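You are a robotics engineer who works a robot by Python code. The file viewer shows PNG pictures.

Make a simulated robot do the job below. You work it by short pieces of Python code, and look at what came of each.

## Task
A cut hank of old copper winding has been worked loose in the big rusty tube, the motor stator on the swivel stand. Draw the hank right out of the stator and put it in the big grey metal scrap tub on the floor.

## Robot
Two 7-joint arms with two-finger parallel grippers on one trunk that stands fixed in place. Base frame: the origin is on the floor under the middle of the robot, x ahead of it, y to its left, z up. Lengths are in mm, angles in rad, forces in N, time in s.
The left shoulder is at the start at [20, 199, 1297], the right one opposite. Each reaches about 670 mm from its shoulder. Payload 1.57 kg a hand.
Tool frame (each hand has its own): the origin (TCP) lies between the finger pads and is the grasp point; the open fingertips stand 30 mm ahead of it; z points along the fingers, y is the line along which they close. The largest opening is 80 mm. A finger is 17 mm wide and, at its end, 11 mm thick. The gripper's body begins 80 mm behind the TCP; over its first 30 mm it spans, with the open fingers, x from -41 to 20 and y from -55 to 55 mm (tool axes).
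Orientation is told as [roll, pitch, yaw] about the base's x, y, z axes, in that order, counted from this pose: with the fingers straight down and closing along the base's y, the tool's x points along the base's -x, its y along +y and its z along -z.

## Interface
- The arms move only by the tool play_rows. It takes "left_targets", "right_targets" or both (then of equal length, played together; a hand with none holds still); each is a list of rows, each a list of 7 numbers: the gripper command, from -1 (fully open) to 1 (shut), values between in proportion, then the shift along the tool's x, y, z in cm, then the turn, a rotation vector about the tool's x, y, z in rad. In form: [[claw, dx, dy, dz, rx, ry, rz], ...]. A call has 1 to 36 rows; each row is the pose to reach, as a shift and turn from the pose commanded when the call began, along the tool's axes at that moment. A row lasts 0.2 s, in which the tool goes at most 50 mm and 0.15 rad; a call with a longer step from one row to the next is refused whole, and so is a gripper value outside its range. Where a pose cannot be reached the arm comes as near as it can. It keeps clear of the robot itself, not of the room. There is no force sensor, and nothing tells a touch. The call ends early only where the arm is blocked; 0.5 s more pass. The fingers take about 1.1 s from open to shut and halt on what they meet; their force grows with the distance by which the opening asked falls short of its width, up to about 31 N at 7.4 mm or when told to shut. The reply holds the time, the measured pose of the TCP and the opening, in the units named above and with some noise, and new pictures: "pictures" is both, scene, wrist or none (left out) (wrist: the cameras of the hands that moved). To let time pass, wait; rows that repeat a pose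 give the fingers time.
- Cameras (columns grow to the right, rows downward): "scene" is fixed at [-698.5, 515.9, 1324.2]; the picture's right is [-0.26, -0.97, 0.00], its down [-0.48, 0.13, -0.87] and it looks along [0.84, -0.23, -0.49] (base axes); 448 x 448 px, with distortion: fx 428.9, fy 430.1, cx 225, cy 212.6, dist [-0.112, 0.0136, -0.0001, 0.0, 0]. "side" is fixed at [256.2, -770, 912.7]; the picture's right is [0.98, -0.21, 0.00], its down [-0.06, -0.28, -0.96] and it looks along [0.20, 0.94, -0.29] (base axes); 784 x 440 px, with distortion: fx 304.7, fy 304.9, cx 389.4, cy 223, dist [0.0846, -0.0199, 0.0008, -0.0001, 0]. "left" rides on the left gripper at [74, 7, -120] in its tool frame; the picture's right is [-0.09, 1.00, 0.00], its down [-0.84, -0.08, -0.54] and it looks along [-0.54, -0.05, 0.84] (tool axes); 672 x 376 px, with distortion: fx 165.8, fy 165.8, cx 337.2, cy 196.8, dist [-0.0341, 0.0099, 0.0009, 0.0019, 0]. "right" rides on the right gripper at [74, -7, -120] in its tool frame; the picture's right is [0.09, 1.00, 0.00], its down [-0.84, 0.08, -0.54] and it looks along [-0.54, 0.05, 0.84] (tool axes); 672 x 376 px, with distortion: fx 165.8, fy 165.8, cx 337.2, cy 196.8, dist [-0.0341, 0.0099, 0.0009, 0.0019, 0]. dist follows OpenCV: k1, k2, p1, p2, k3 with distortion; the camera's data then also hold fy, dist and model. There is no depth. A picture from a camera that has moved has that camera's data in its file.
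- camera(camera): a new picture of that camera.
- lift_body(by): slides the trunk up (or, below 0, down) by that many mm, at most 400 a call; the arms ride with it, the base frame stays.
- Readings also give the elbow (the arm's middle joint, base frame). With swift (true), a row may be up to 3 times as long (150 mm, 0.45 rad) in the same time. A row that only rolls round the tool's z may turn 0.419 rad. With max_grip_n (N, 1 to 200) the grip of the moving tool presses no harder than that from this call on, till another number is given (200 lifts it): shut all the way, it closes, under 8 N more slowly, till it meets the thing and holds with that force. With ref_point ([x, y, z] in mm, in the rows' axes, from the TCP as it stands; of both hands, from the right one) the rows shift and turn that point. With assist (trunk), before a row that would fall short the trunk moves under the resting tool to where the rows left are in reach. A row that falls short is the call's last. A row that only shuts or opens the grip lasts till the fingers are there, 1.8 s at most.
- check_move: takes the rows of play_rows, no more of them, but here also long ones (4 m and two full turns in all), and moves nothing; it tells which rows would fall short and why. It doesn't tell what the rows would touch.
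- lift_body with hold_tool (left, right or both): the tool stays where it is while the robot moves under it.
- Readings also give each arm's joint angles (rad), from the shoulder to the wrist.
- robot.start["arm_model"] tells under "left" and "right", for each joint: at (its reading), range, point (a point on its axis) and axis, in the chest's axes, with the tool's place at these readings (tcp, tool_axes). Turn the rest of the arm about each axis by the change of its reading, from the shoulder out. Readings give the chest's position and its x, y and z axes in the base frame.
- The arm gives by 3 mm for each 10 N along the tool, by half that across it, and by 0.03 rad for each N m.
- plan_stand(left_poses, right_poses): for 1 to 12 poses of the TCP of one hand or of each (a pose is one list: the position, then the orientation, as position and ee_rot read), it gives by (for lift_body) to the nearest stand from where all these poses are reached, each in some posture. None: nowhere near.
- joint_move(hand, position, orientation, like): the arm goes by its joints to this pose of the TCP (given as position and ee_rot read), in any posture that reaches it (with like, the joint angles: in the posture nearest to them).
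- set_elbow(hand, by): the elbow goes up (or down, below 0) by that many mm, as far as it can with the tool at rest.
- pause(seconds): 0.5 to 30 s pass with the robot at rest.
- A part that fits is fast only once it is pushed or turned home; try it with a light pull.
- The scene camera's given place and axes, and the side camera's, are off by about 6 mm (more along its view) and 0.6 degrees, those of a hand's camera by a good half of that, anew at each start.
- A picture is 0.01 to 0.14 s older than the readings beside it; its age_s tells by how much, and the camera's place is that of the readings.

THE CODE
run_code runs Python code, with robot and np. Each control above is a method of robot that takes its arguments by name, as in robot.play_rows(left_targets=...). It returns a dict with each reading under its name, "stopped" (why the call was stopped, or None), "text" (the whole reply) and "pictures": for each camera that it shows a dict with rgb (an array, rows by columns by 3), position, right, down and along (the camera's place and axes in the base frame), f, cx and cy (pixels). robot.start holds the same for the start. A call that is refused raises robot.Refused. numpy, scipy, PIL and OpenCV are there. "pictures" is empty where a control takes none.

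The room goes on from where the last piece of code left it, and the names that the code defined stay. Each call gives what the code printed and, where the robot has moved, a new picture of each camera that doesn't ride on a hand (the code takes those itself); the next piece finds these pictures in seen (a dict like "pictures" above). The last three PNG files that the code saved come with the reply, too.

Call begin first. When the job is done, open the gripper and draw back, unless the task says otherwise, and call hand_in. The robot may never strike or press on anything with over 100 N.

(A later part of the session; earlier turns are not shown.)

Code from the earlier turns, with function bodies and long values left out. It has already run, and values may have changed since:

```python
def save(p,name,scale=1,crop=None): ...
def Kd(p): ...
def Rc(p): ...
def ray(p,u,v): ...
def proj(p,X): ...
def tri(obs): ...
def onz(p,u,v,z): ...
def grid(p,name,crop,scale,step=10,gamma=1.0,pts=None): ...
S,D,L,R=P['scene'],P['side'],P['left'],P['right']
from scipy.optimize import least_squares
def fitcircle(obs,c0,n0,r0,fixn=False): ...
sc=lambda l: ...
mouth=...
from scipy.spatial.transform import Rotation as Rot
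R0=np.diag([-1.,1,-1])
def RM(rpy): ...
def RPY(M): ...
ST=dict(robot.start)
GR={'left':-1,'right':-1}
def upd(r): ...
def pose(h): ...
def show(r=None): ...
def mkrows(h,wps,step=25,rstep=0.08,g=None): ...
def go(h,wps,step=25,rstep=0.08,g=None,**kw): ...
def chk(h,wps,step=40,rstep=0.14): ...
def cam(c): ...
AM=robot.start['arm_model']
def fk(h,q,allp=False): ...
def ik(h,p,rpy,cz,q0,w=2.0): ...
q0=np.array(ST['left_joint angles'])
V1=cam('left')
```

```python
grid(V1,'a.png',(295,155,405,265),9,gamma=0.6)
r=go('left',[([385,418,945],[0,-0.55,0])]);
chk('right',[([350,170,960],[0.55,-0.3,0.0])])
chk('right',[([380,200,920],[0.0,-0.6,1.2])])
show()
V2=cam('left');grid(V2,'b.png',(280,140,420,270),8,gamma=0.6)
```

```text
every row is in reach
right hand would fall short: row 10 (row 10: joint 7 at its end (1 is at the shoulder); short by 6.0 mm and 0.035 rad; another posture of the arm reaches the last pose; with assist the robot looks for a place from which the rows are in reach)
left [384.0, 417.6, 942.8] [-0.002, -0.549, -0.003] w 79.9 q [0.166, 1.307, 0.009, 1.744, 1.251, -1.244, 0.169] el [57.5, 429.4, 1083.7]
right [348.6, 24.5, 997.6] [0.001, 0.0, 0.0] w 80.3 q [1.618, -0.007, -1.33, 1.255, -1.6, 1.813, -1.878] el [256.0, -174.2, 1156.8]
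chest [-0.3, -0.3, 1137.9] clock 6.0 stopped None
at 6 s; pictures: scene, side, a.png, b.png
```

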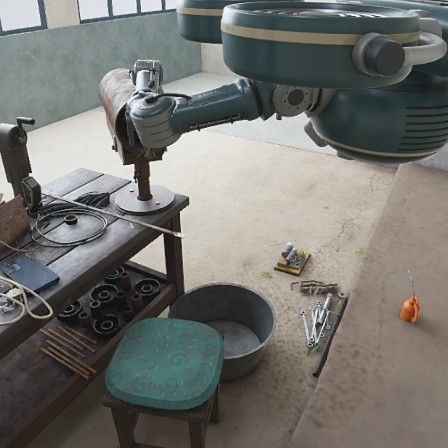

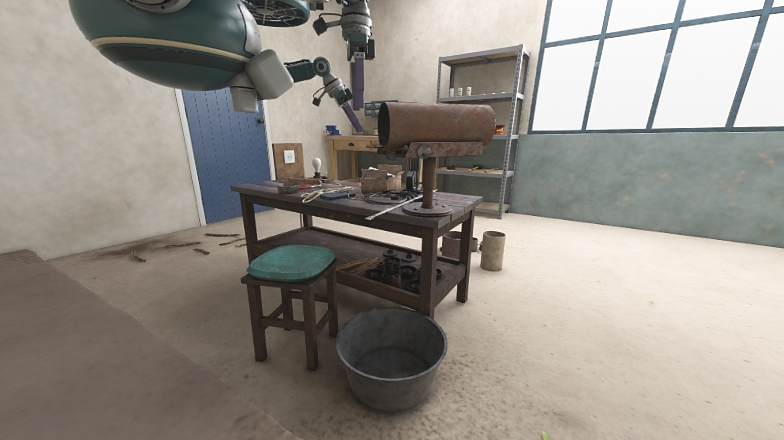

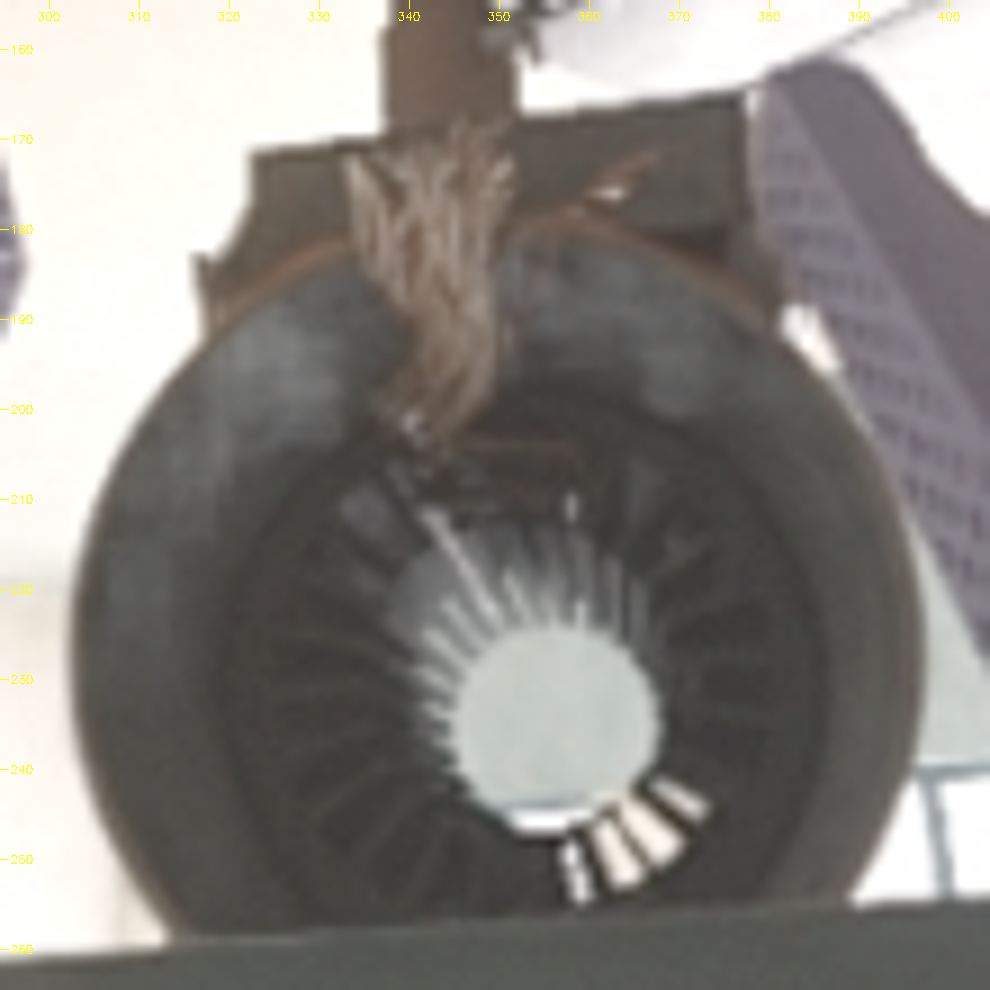

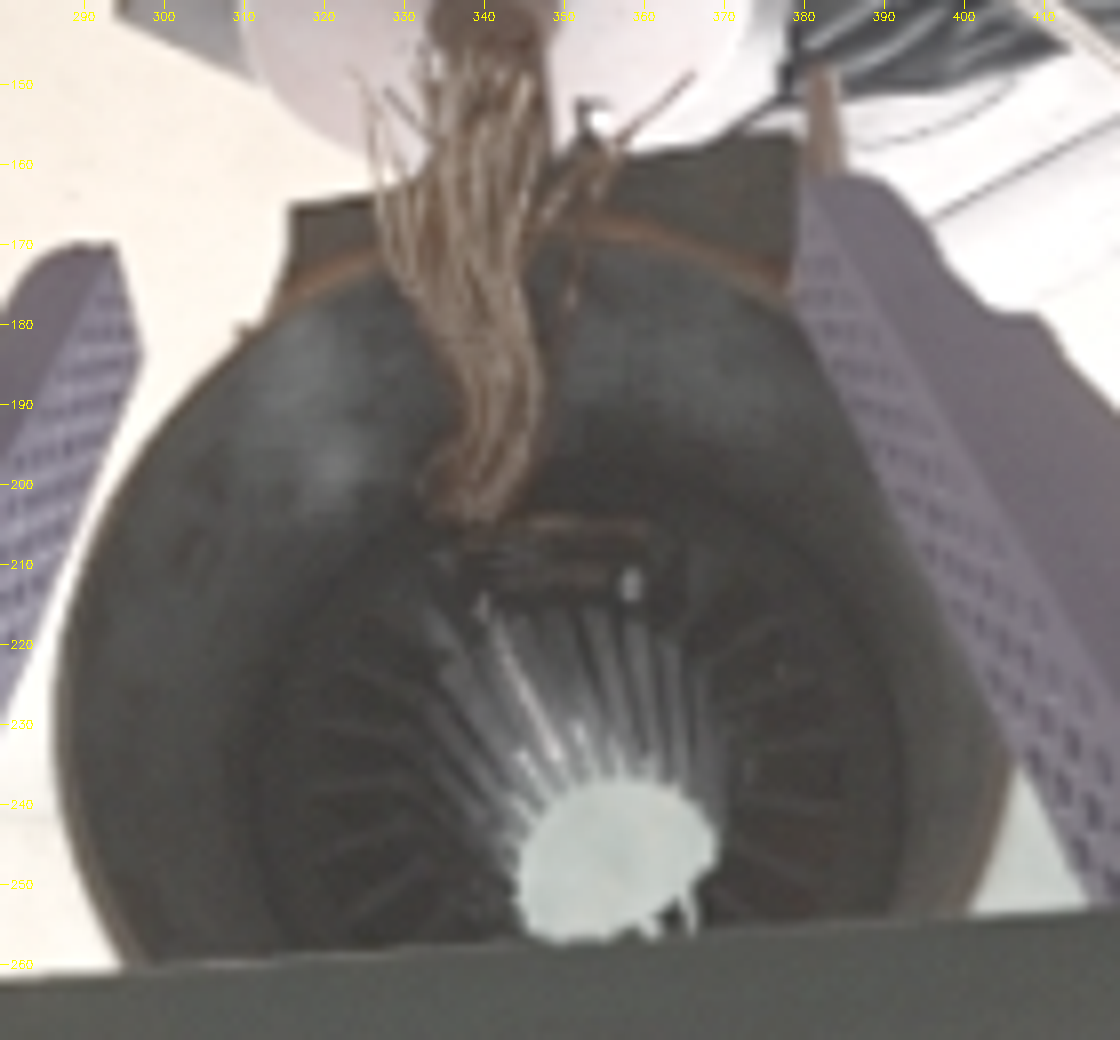

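```python
r=go('right',[([370,170,930],[0.65,-0.3,0.0])]);show()
W1=cam('right');grid(W1,'a.png',(0,0,672,376),2,step=50,gamma=0.8)
print(proj(W1,[[420,420,866],[487,421,940]]))
```

```text
left [384.3, 417.9, 942.5] [-0.001, -0.551, -0.004] w 79.9 q [0.161, 1.307, 0.012, 1.744, 1.251, -1.241, 0.168] el [57.5, 429.4, 1083.7]
right [370.1, 171.2, 929.8] [0.648, -0.298, 0.002] w 80.3 q [1.264, -0.033, -1.382, 1.37, -2.028, 1.0, -1.864] el [251.6, -166.3, 1071.3]
chest [-0.2, -0.3, 1137.9] clock 8.3 stopped None
[[409.1369268  158.06096785]
 [417.29146059 204.0314766 ]]
at 8 s; pictures: scene, side, a.png
```

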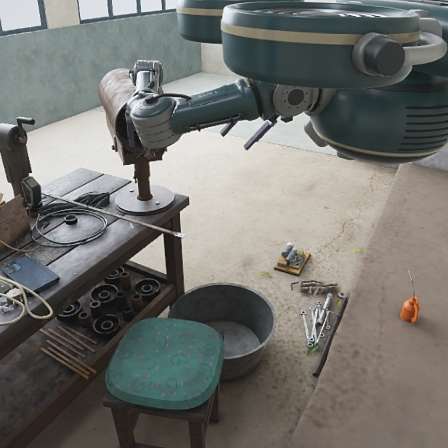

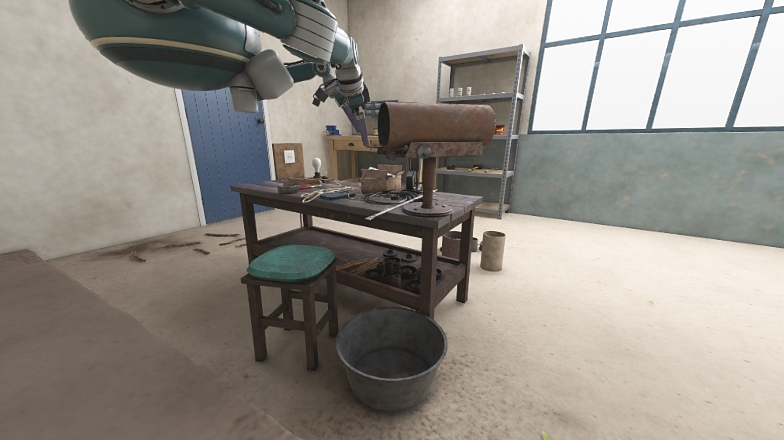

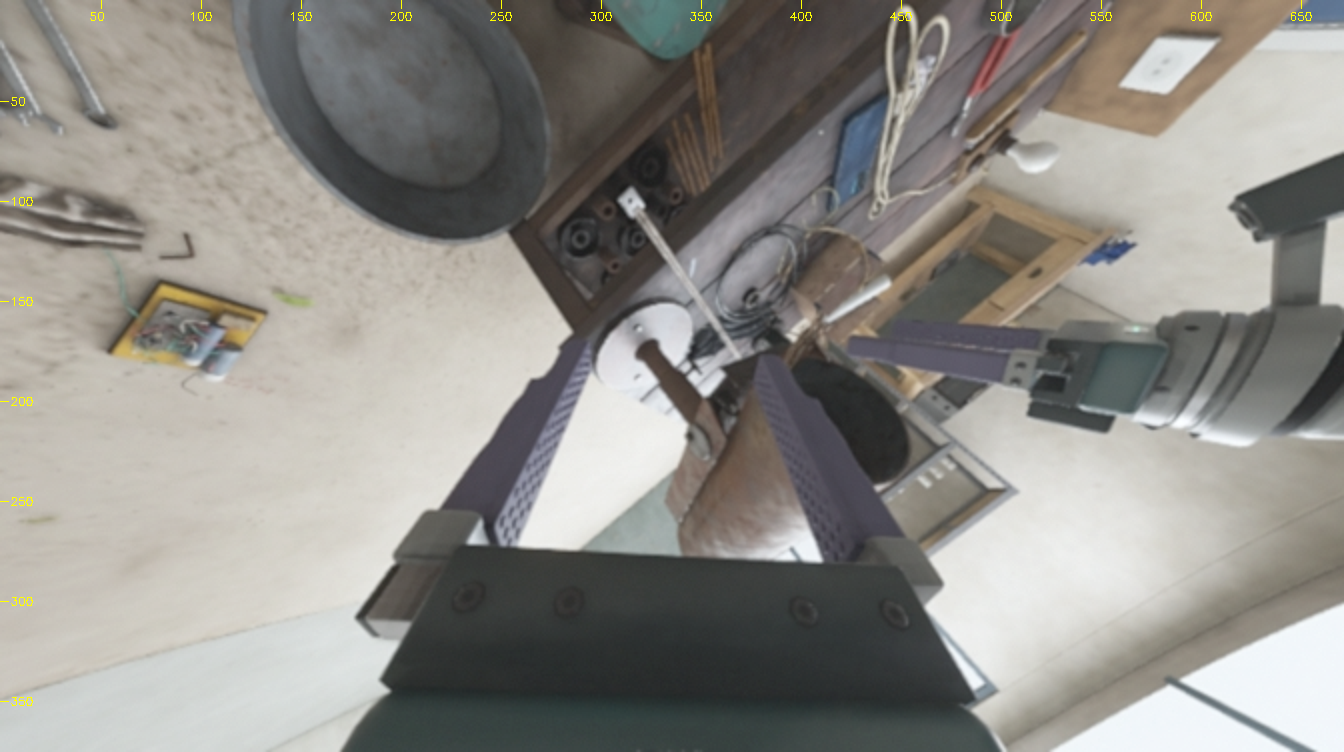

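```python
m2=[(L,[(326.7,238),(330,224),(340,213.5),(350,208),(375,205),(390,208),(331,252),(409,252)]),
(V1,[(302.5,227),(305,210),(318,190),(335,180),(355,177.7),(380,189),(393,209),(397.5,227),(390,252),(313,257)]),
(V2,[(286.3,230),(291,205),(300,191),(315,176),(328,170),(355,166.5),(378,174),(406,235),(401,252),(294,259)]),
mouth[3]]
(c,n,r_),e=fitcircle(m2,[487,421,940],[-1,0,0],85);print(c,n,r_,e)
for x in [570,600,700,800,850,900]:
    out=[]
    for p,uv in [(V1,(356.3,235.3)),(V2,(356.3,249))]:
        o,w=ray(p,*uv);out.append(np.round(o+w*(x-o[0])/w[0]))
    print(x,out)
core=[(V1,[(318.5,228),(322,212),(335,199.5),(352,196.5),(370,201.5),(382,213),(386,228),(383,244),(322,243)]),
(V2,[(310.5,238),(315,220),(325,208),(372,204),(386,217),(393,238),(390,251),(313,254)]),
(S,sc([(300,500),(320,430),(560,480),(520,570),(400,605),(330,570)]))]
print(fitcircle(core[:2],[580,425,940],n,80,fixn=True))
print('tip',tri([(L,364,184),(V1,345,170),(V2,340,146)]))
print('root',tri([(L,361,239),(V1,342,204),(V2,338,204)]))
print('bend',tri([(L,364,222),(V1,345.5,194),(V2,342.5,189)]))
grid(W1,'a.png',(370,130,470,250),8,gamma=0.7,pts=proj(W1,[[420,420,866],[450,418,868],[487,417,870]]))
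```

```text
[487.10419703 417.83408019 933.96835434] [-0.99733792 -0.07050688  0.01859701] 86.93707079596568 [0.7 0.  0.1 0.3 0.3 0.2 0.5 2.4 0.1 0.2 0.6 0.7 0.9 0.2 1.8 0.8 1.1 0.2
 0.4 0.2 0.5 1.  1.  1.7 1.6 0.5 0.1 0.4 2.4 3.7 2.9 1.3 0.3 1.1 2.9 1.9
 0.9 1.3 0.4 0.8]
570 [array([570., 434., 951.]), array([570., 435., 965.])]
600 [array([600., 435., 949.]), array([600., 436., 961.])]
700 [array([700., 440., 942.]), array([700., 440., 948.])]
800 [array([800., 445., 935.]), array([800., 443., 934.])]
850 [array([850., 447., 932.]), array([850., 445., 927.])]
900 [array([900., 450., 929.]), array([900., 447., 920.])]
((array([617.1034835 , 425.53618811, 929.38968447]), array([-0.99733792, -0.07050688,  0.01859701]), np.float64(87.33302542608622)), array([0.1, 1. , 0.6, 0.9, 0.6, 0.1, 0.4, 0.7, 0.9, 0.1, 0.1, 0.3, 0.1,
       0.5, 1.2, 0.1, 0.4]))
tip (array([419.55719766, 419.61970202, 860.50498159]), [0.8, 1.4, 2.1])
root (array([572.59234212, 407.20704727, 874.6685278 ]), [1.5, 0.8, 1.2])
bend (array([523.12855992, 417.72912773, 866.32728098]), [0.1, 1.1, 1.2])
at 8 s; pictures: a.png
```

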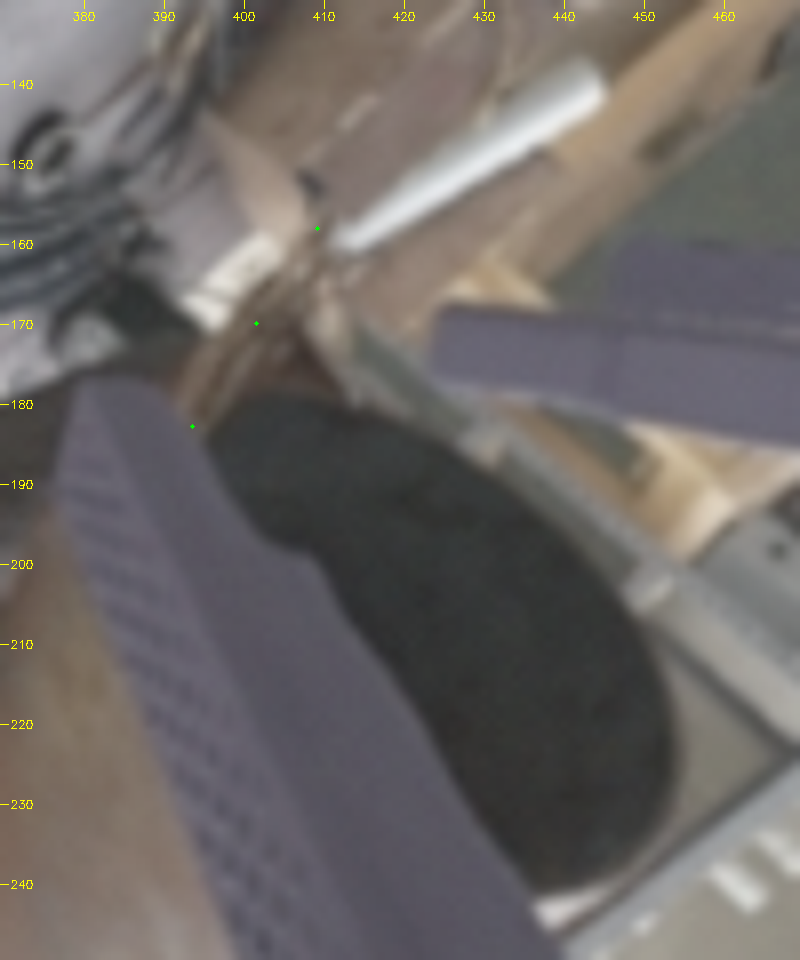

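```python
r=go('left',[([422,417,908],[0,-0.6,0.03])],step=15);show()
V3=cam('left');grid(V3,'a.png',(270,110,420,260),7,gamma=0.7,pts=proj(V3,[[420,419.6,860.5],[450,417,862],[487,417,864],[523,417.7,866]]))
W2=cam('right');grid(W2,'b.png',(370,130,470,250),8,gamma=0.7,pts=proj(W2,[[420,419.6,860.5],[450,417,862],[487,417,864],ST['left_position']]))
print(tri([(L,364,184),(V2,340,146)]))
```

```text
left [422.0, 414.7, 909.4] [0.003, -0.599, 0.032] w 79.9 q [0.379, 1.119, -0.195, 1.597, 1.059, -1.189, 0.15] el [84.9, 412.0, 1047.2]
right [370.4, 170.7, 929.8] [0.648, -0.298, 0.0] w 80.3 q [1.264, -0.031, -1.382, 1.37, -2.028, 1.0, -1.864] el [247.9, -169.1, 1070.1]
chest [-0.2, -0.3, 1137.9] clock 9.9 stopped None
(array([422.5044275 , 420.52647421, 856.31991932]), [1.1, 1.1])
at 10 s; pictures: scene, side, a.png, b.png
```

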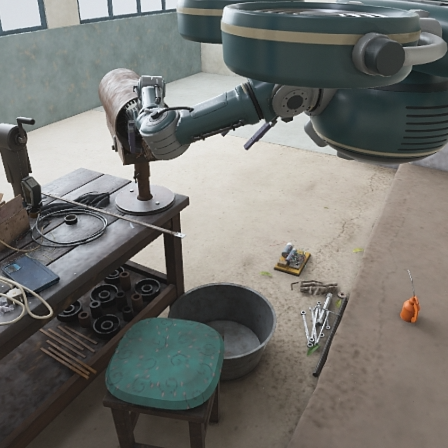

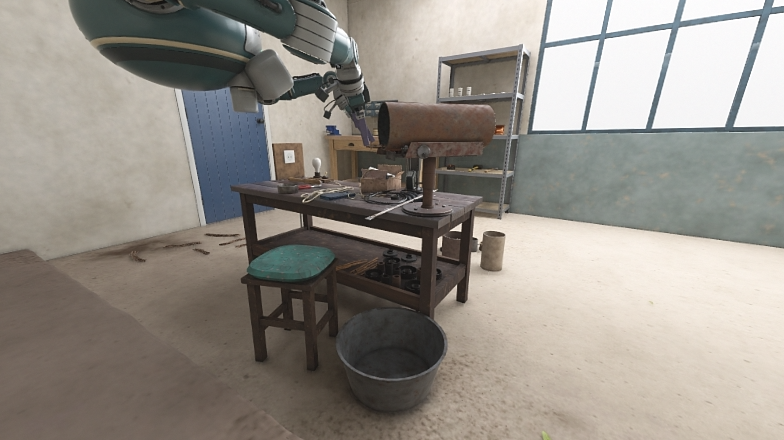

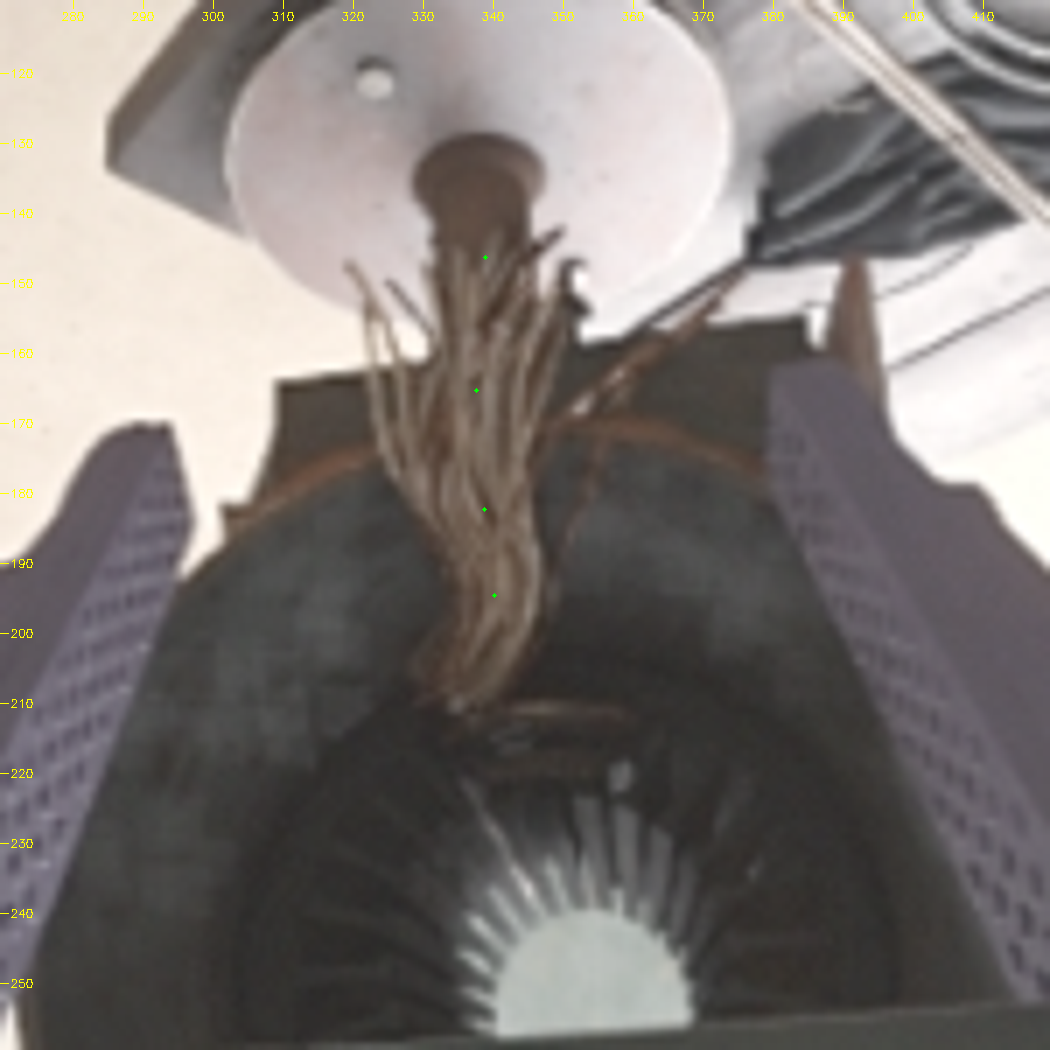

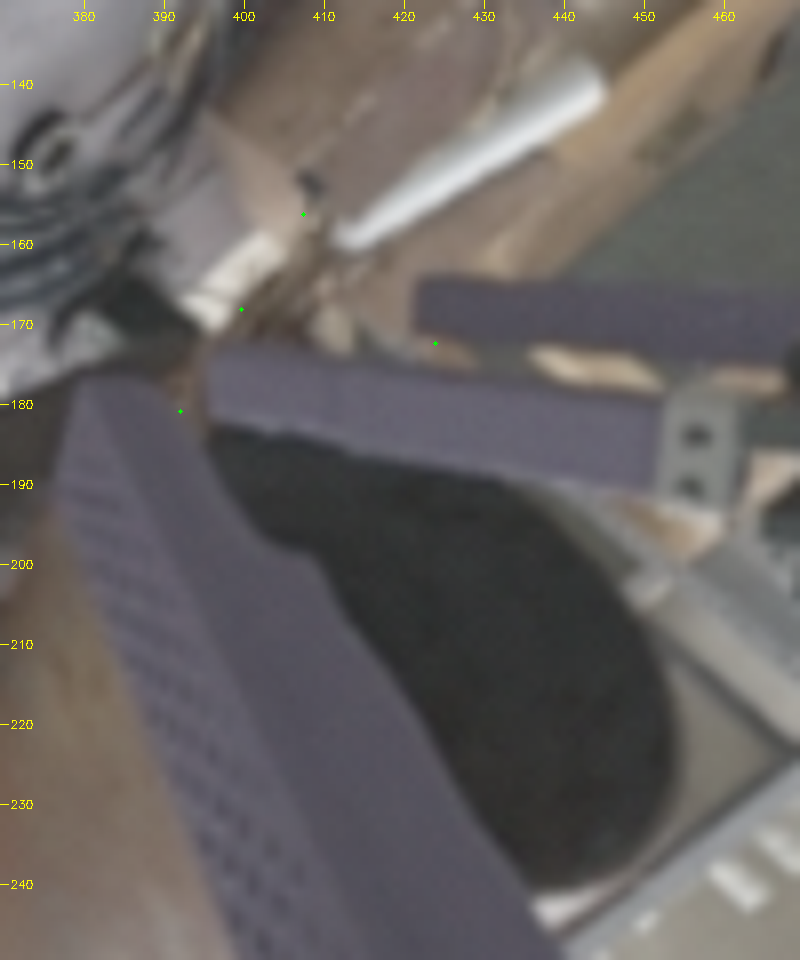

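```python
r=go('left',[([440,417,875],[0,-0.6,0.03]),([451,417,864],[0,-0.6,0.03])],step=10);show()
V4=cam('left');grid(V4,'a.png',(270,130,420,270),7,gamma=0.7,pts=proj(V4,[[420,419.6,860.5],[450,417,862],[487,417,864],[523,417.7,866],ST['left_position']]))
W3=cam('right');grid(W3,'b.png',(360,130,460,250),8,gamma=0.7)
```

```text
left [451.4, 417.8, 864.6] [0.003, -0.597, 0.022] w 79.9 q [0.51, 0.953, -0.305, 1.337, 0.979, -1.101, 0.003] el [113.1, 388.6, 1026.6]
right [370.4, 170.8, 929.8] [0.648, -0.298, 0.0] w 80.3 q [1.264, -0.031, -1.382, 1.37, -2.028, 1.0, -1.864] el [247.9, -169.1, 1070.1]
chest [-0.2, -0.3, 1137.9] clock 11.6 stopped None
at 12 s; pictures: scene, side, a.png, b.png
```

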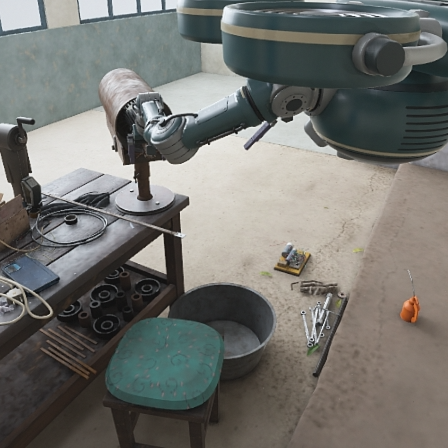

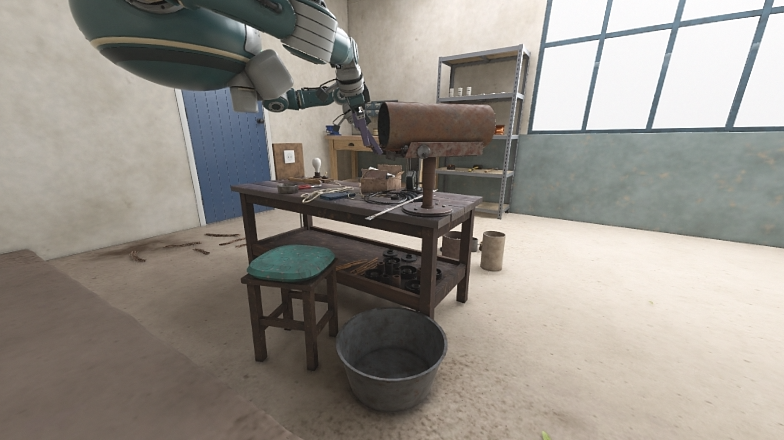

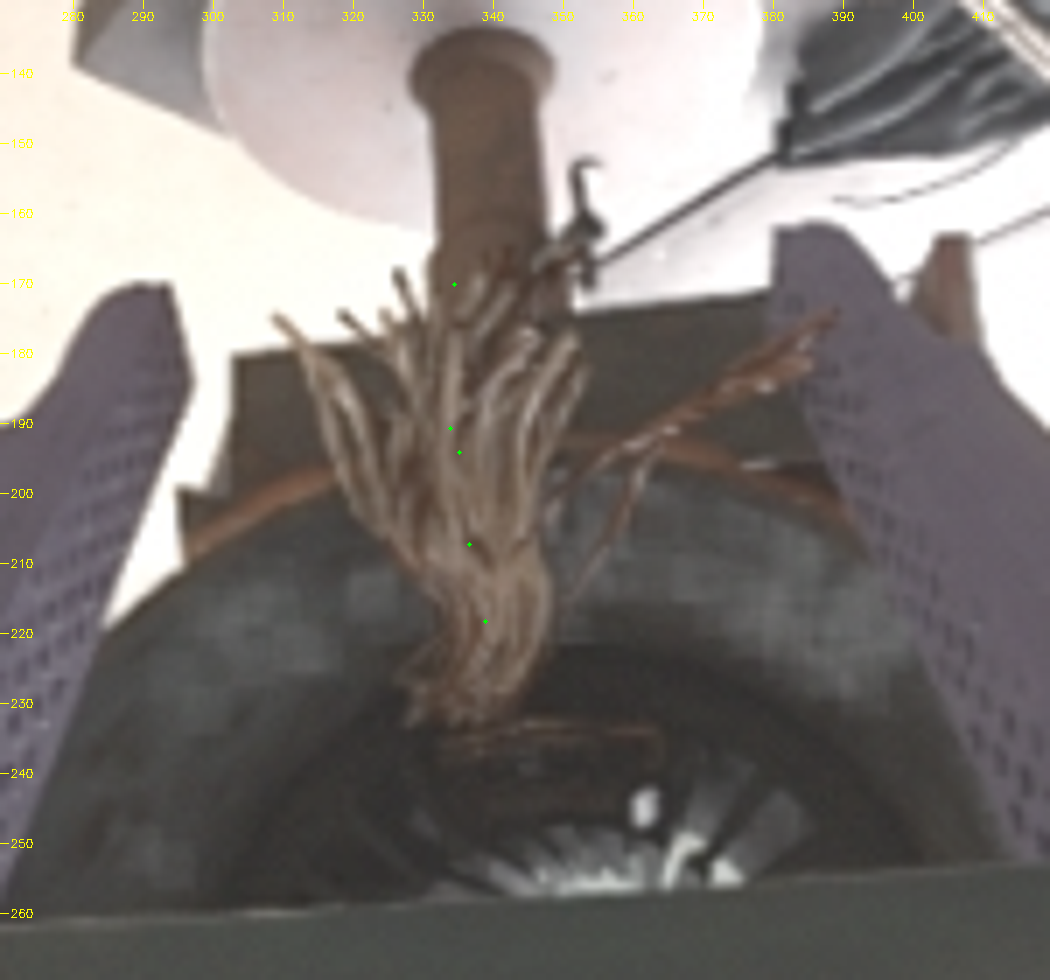

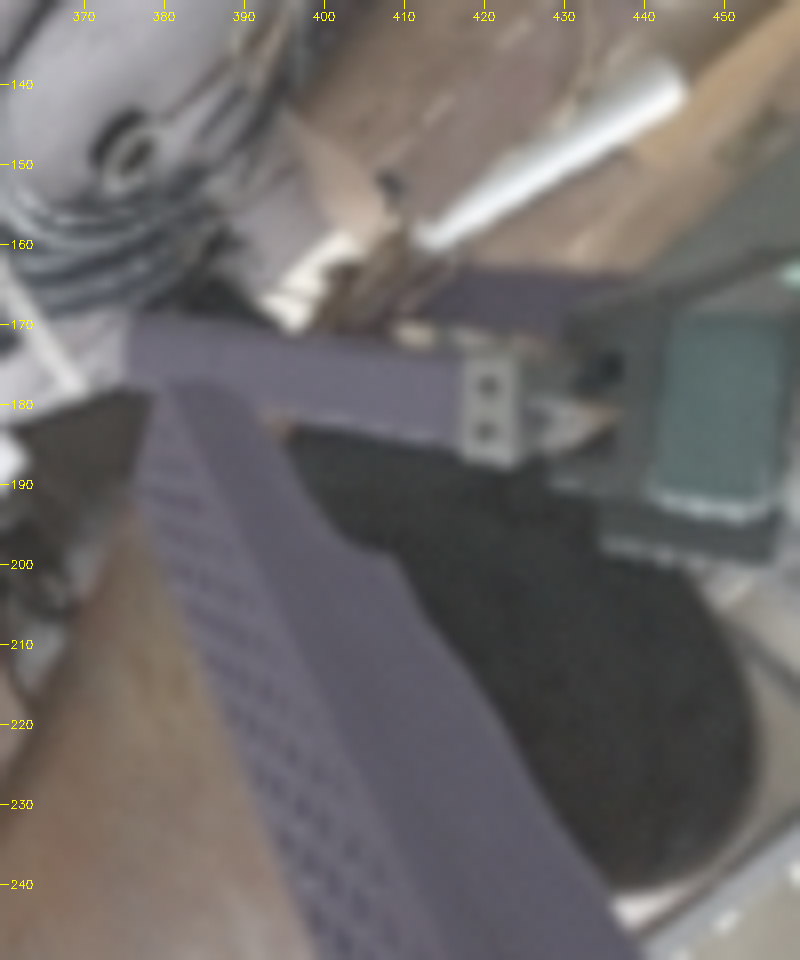

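```python
GR['left']=1
r=upd(robot.play_rows(left_targets=[[1,0,0,0,0,0,0]]*3));show()
r=upd(robot.pause(seconds=0.5));show()
V5=cam('left');grid(V5,'a.png',(270,130,420,270),7,gamma=0.7)
W4=cam('right');grid(W4,'b.png',(360,130,460,250),8,gamma=0.7)
chk('left',[([451-400*0.997,418-400*0.078,868],[0,-0.6,0.03])])
```

```text
left [451.7, 417.3, 864.4] [0.002, -0.597, 0.021] w 35.5 q [0.511, 0.951, -0.305, 1.335, 0.979, -1.1, 0.002] el [113.1, 388.6, 1026.6]
right [369.8, 171.4, 930.0] [0.648, -0.298, 0.0] w 80.3 q [1.264, -0.031, -1.382, 1.37, -2.028, 1.0, -1.864] el [247.9, -169.1, 1070.1]
chest [-0.2, -0.4, 1137.9] clock 13.4 stopped None
left [451.7, 417.4, 864.4] [0.002, -0.597, 0.021] w 35.5 q [0.511, 0.951, -0.305, 1.335, 0.979, -1.1, 0.002] el [113.1, 388.6, 1026.6]
right [369.8, 171.4, 930.0] [0.648, -0.298, 0.0] w 80.3 q [1.264, -0.031, -1.382, 1.37, -2.028, 1.0, -1.864] el [247.9, -169.1, 1070.1]
chest [-0.1, -0.4, 1137.9] clock 13.9 stopped None
every row is in reach
at 14 s; pictures: scene, side, a.png, b.png
```

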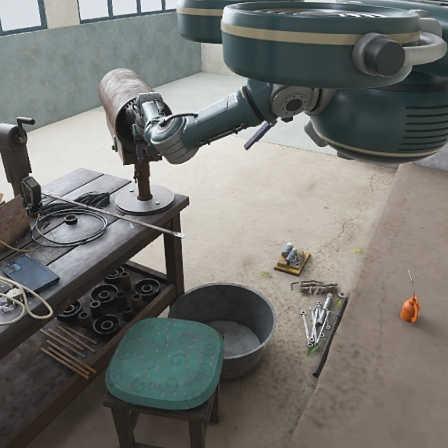

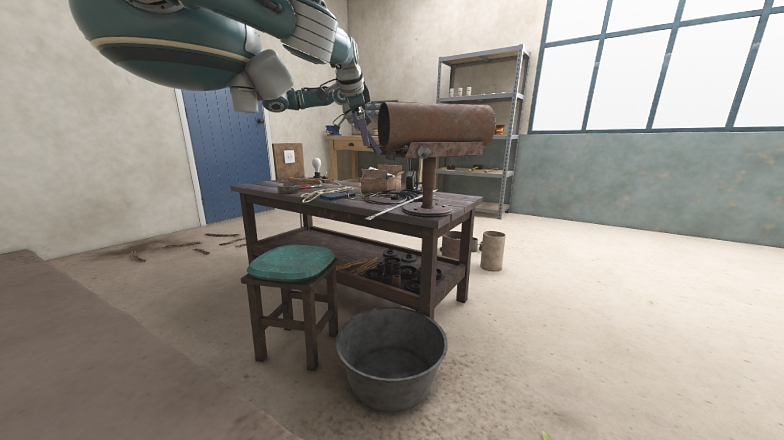

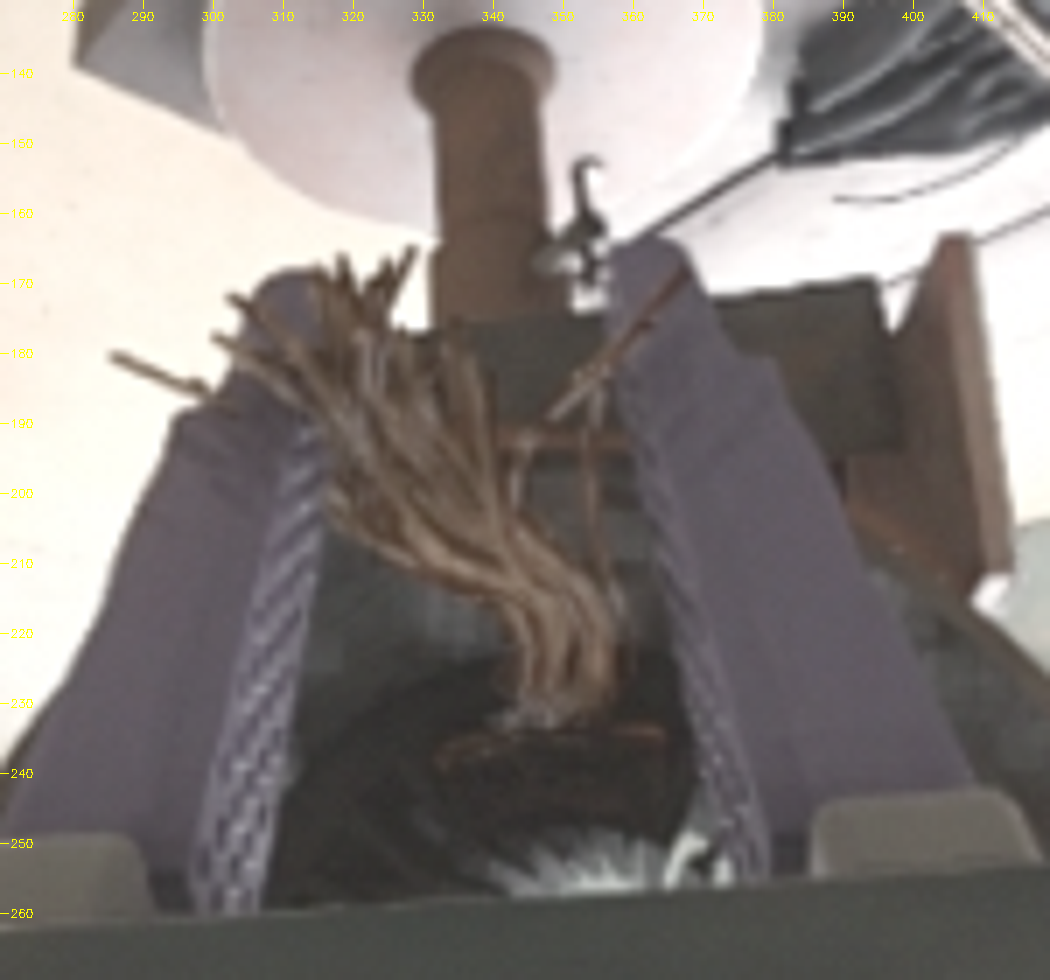

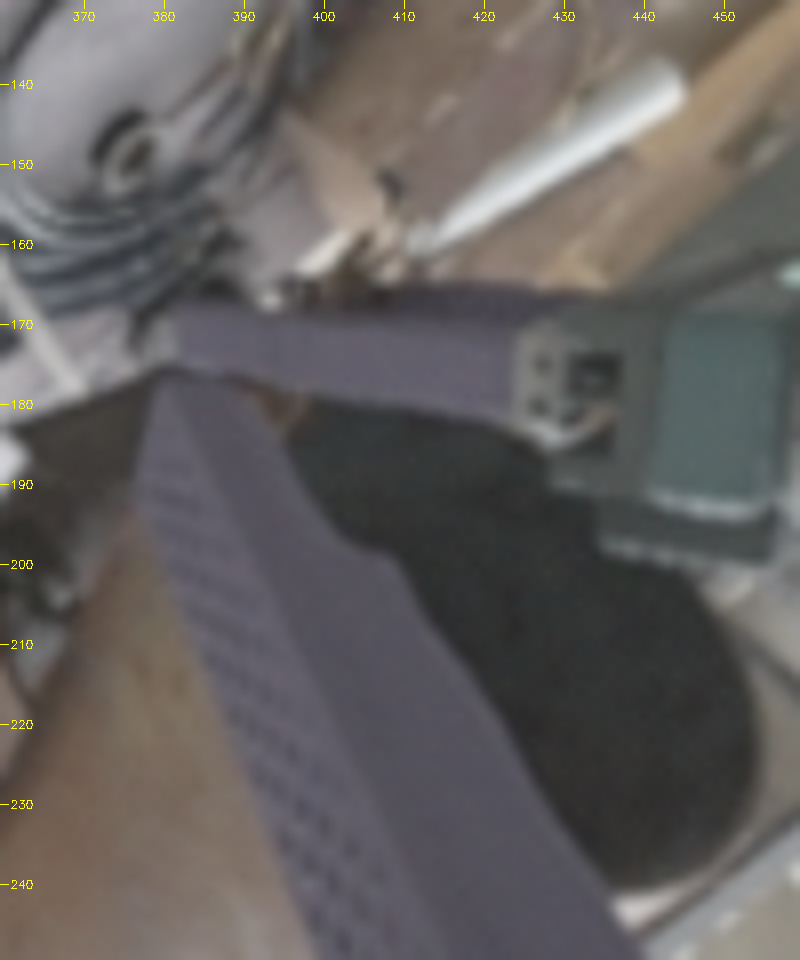

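```python
r=go('left',[([449,417,876],[0,-0.6,0.02])],step=4);show()
r=upd(robot.pause(seconds=1.0));print(ST['left_gripper_width'])
V6=cam('left');grid(V6,'a.png',(270,130,420,270),7,gamma=0.6)
```

```text
left [448.6, 419.0, 874.6] [0.0, -0.605, 0.024] w 35.4 q [0.497, 0.981, -0.288, 1.388, 0.991, -1.126, 0.03] el [109.7, 392.0, 1028.4]
right [369.7, 171.5, 930.0] [0.648, -0.298, 0.0] w 80.3 q [1.264, -0.031, -1.382, 1.37, -2.028, 1.0, -1.864] el [247.9, -169.1, 1070.1]
chest [-0.2, -0.3, 1137.9] clock 15.0 stopped None
35.4
at 16 s; pictures: scene, side, a.png
```

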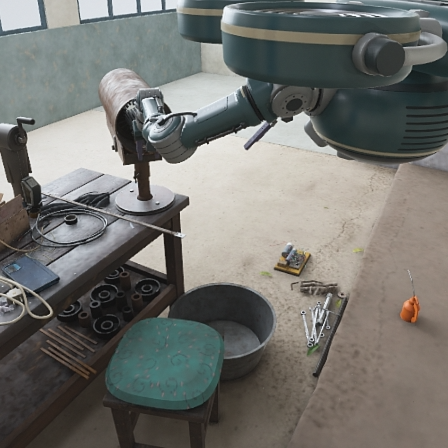

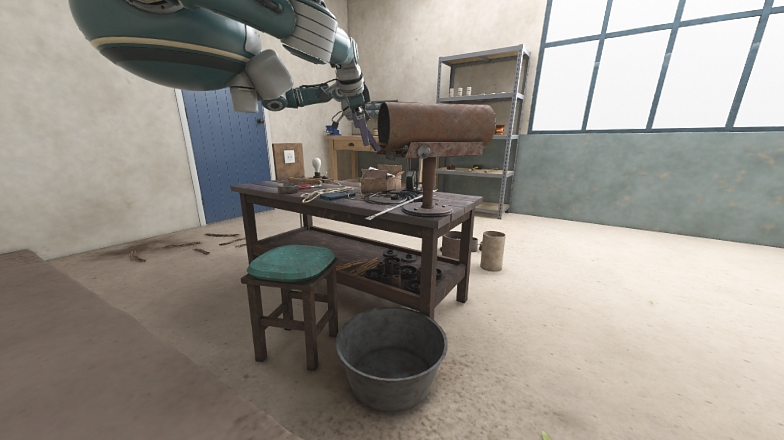

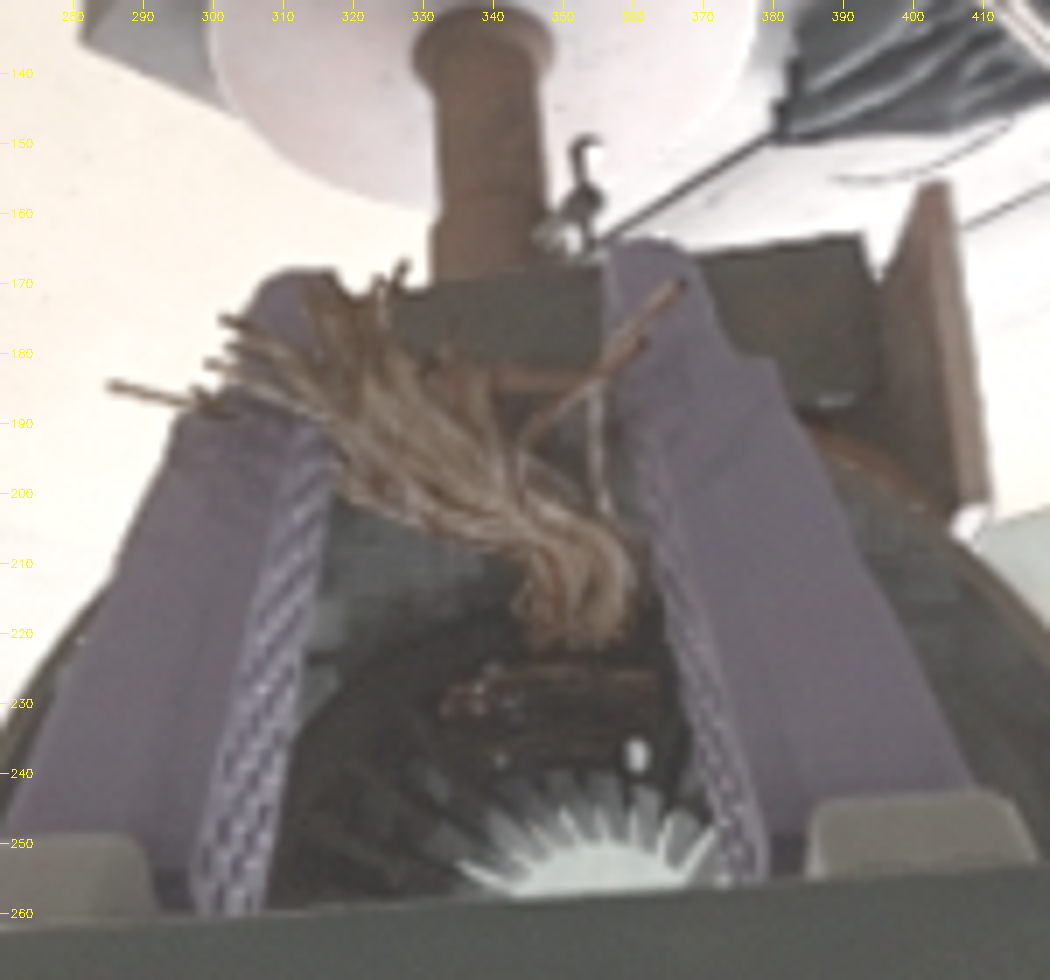

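```python
r=go('left',[([454,417.5,865],[0,-0.6,-0.03])],step=3,rstep=0.02);show()
V7=cam('left');grid(V7,'a.png',(270,130,420,270),7,gamma=0.6)
for w in [39,44,52,64]:
    g=1-2*w/80
    r=upd(robot.play_rows(left_targets=[[g,0,0,0,0,0,0]]*2));print(ST['left_gripper_width'])
GR['left']=g
r=upd(robot.pause(seconds=1.0));show()
V8=cam('left');grid(V8,'b.png',(270,130,420,270),7,gamma=0.6)
```

```text
left [453.5, 417.0, 867.2] [-0.005, -0.599, -0.028] w 35.1 q [0.534, 0.949, -0.305, 1.299, 1.03, -1.103, -0.089] el [115.8, 388.6, 1024.3]
right [369.7, 171.6, 929.9] [0.648, -0.298, 0.0] w 80.3 q [1.264, -0.031, -1.382, 1.37, -2.028, 1.0, -1.864] el [247.9, -169.1, 1070.1]
chest [-0.3, -0.3, 1137.9] clock 17.0 stopped None
39.5
44.6
52.3
64.1
left [453.7, 417.8, 866.3] [-0.005, -0.601, -0.027] w 64.1 q [0.539, 0.946, -0.307, 1.295, 1.026, -1.105, -0.089] el [118.0, 386.6, 1026.5]
right [369.8, 171.6, 930.0] [0.648, -0.298, 0.0] w 80.3 q [1.264, -0.031, -1.382, 1.37, -2.028, 1.0, -1.864] el [247.9, -169.1, 1070.1]
chest [-0.2, -0.3, 1137.9] clock 21.7 stopped None
at 22 s; pictures: scene, side, a.png, b.png
```

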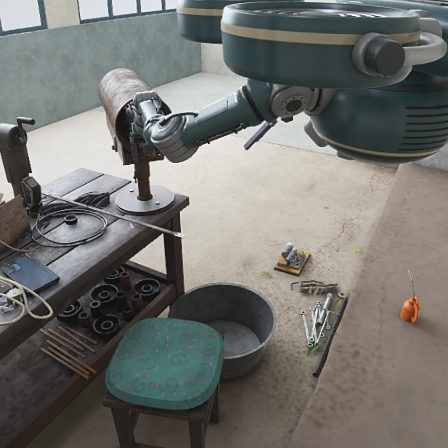

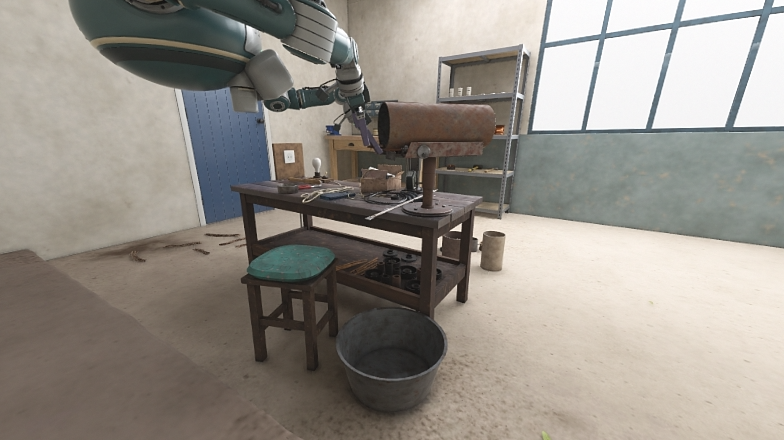

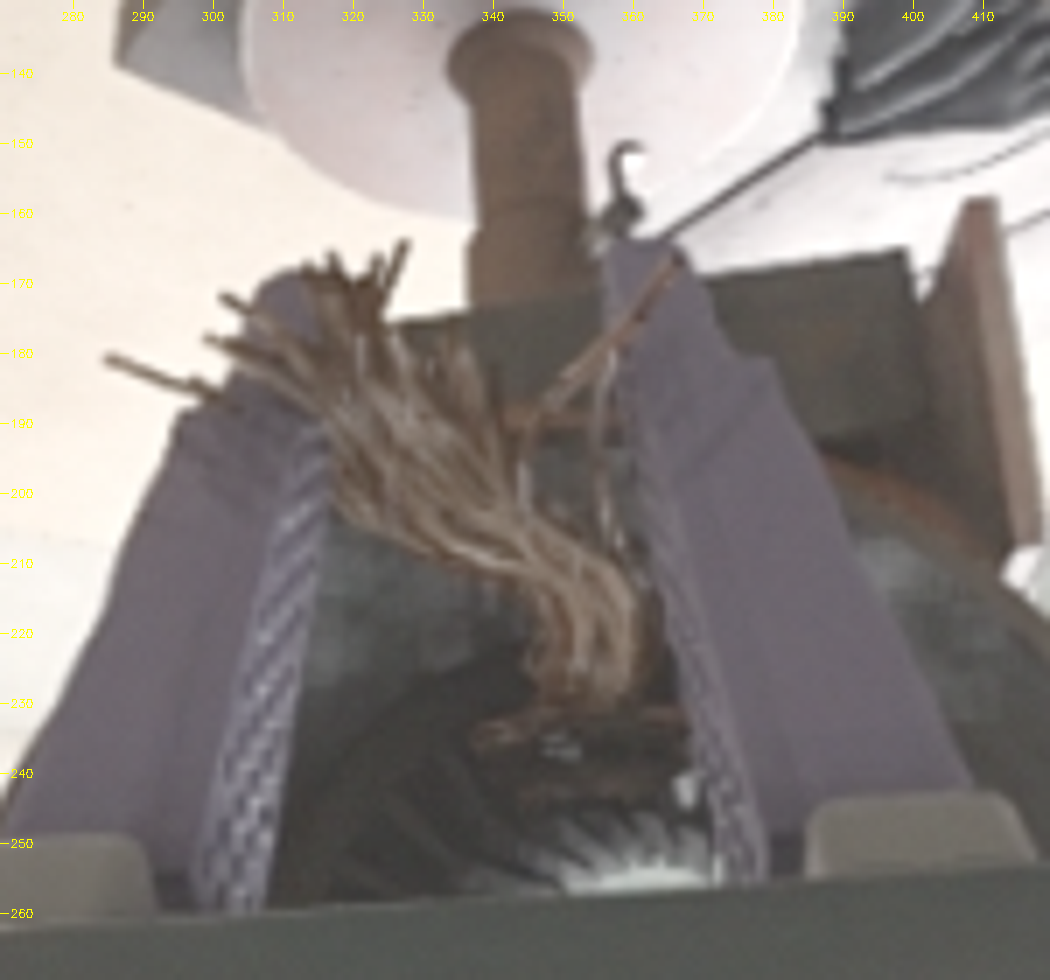

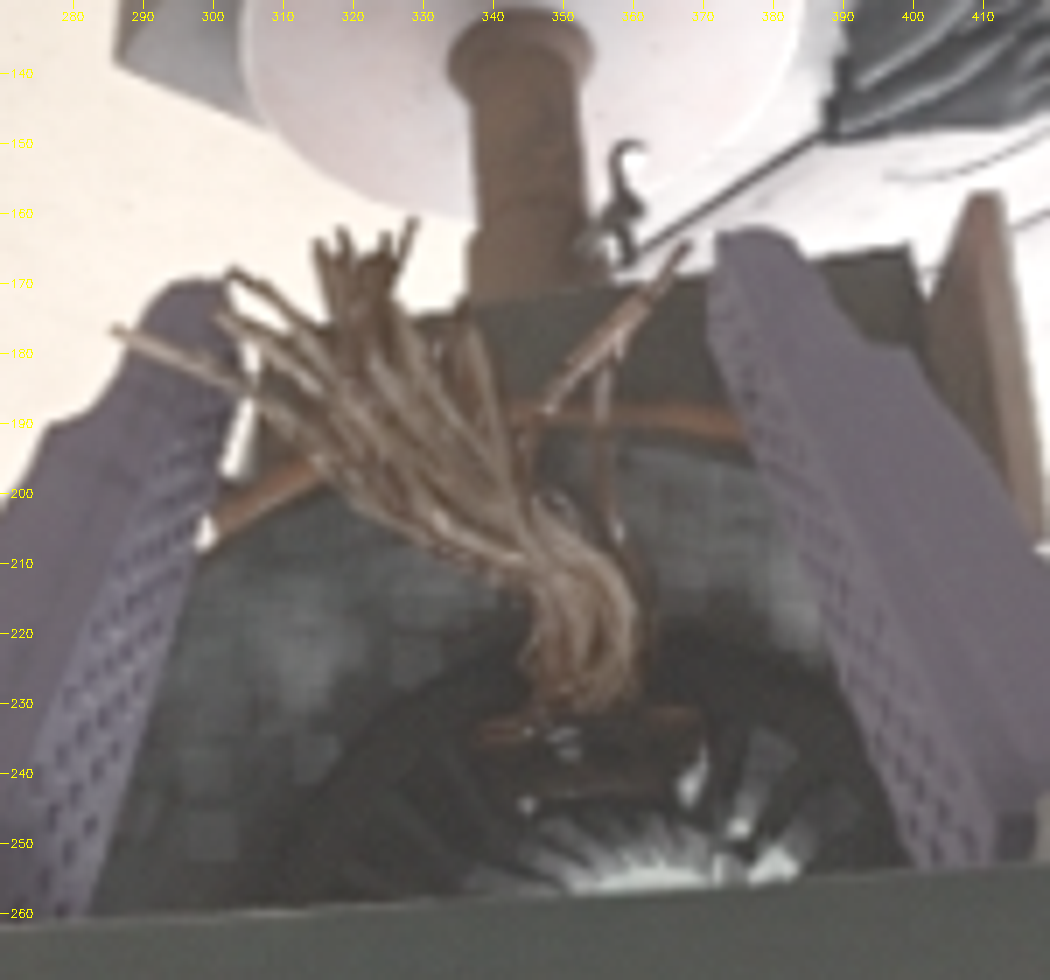

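```python
r=upd(robot.play_rows(left_targets=[[-1,0,0,0,0,0,0]]));GR['left']=-1
r=go('left',[([435,417,910],[0,-0.6,0.0]),([425,417,925],[0,-0.15,0.0])],step=12);show()
T1=cam('left');grid(T1,'a.png',(295,150,395,265),9,gamma=0.6)
r=go('left',[([430,417,925],[0,-0.6,0.0]),([455,417,905],[0,-1.15,0.05])],step=12);show()
T2=cam('left');grid(T2,'b.png',(280,130,400,250),8,gamma=0.6)
W5=cam('right');grid(W5,'c.png',(360,130,460,250),8,gamma=0.7)
```

```text
left [426.4, 414.9, 924.1] [0.005, -0.144, -0.003] w 80.1 q [1.105, 0.822, -0.55, 0.958, 0.92, -1.737, -0.136] el [185.0, 365.0, 1081.9]
right [369.8, 171.6, 930.0] [0.648, -0.298, 0.0] w 80.3 q [1.264, -0.031, -1.382, 1.37, -2.028, 1.0, -1.864] el [247.9, -169.1, 1070.1]
chest [-0.2, -0.3, 1137.9] clock 25.0 stopped None
left [454.3, 417.6, 906.0] [-0.015, -1.155, 0.063] w 80.1 q [-0.038, 0.916, 0.072, 1.637, 0.803, -0.478, 0.131] el [42.0, 389.5, 990.3]
right [369.3, 171.5, 929.9] [0.648, -0.298, 0.0] w 80.3 q [1.264, -0.031, -1.382, 1.372, -2.028, 1.002, -1.864] el [247.9, -169.1, 1070.1]
chest [-0.3, -0.5, 1137.9] clock 27.9 stopped None
at 28 s; pictures: scene, side, a.png, b.png, c.png
```

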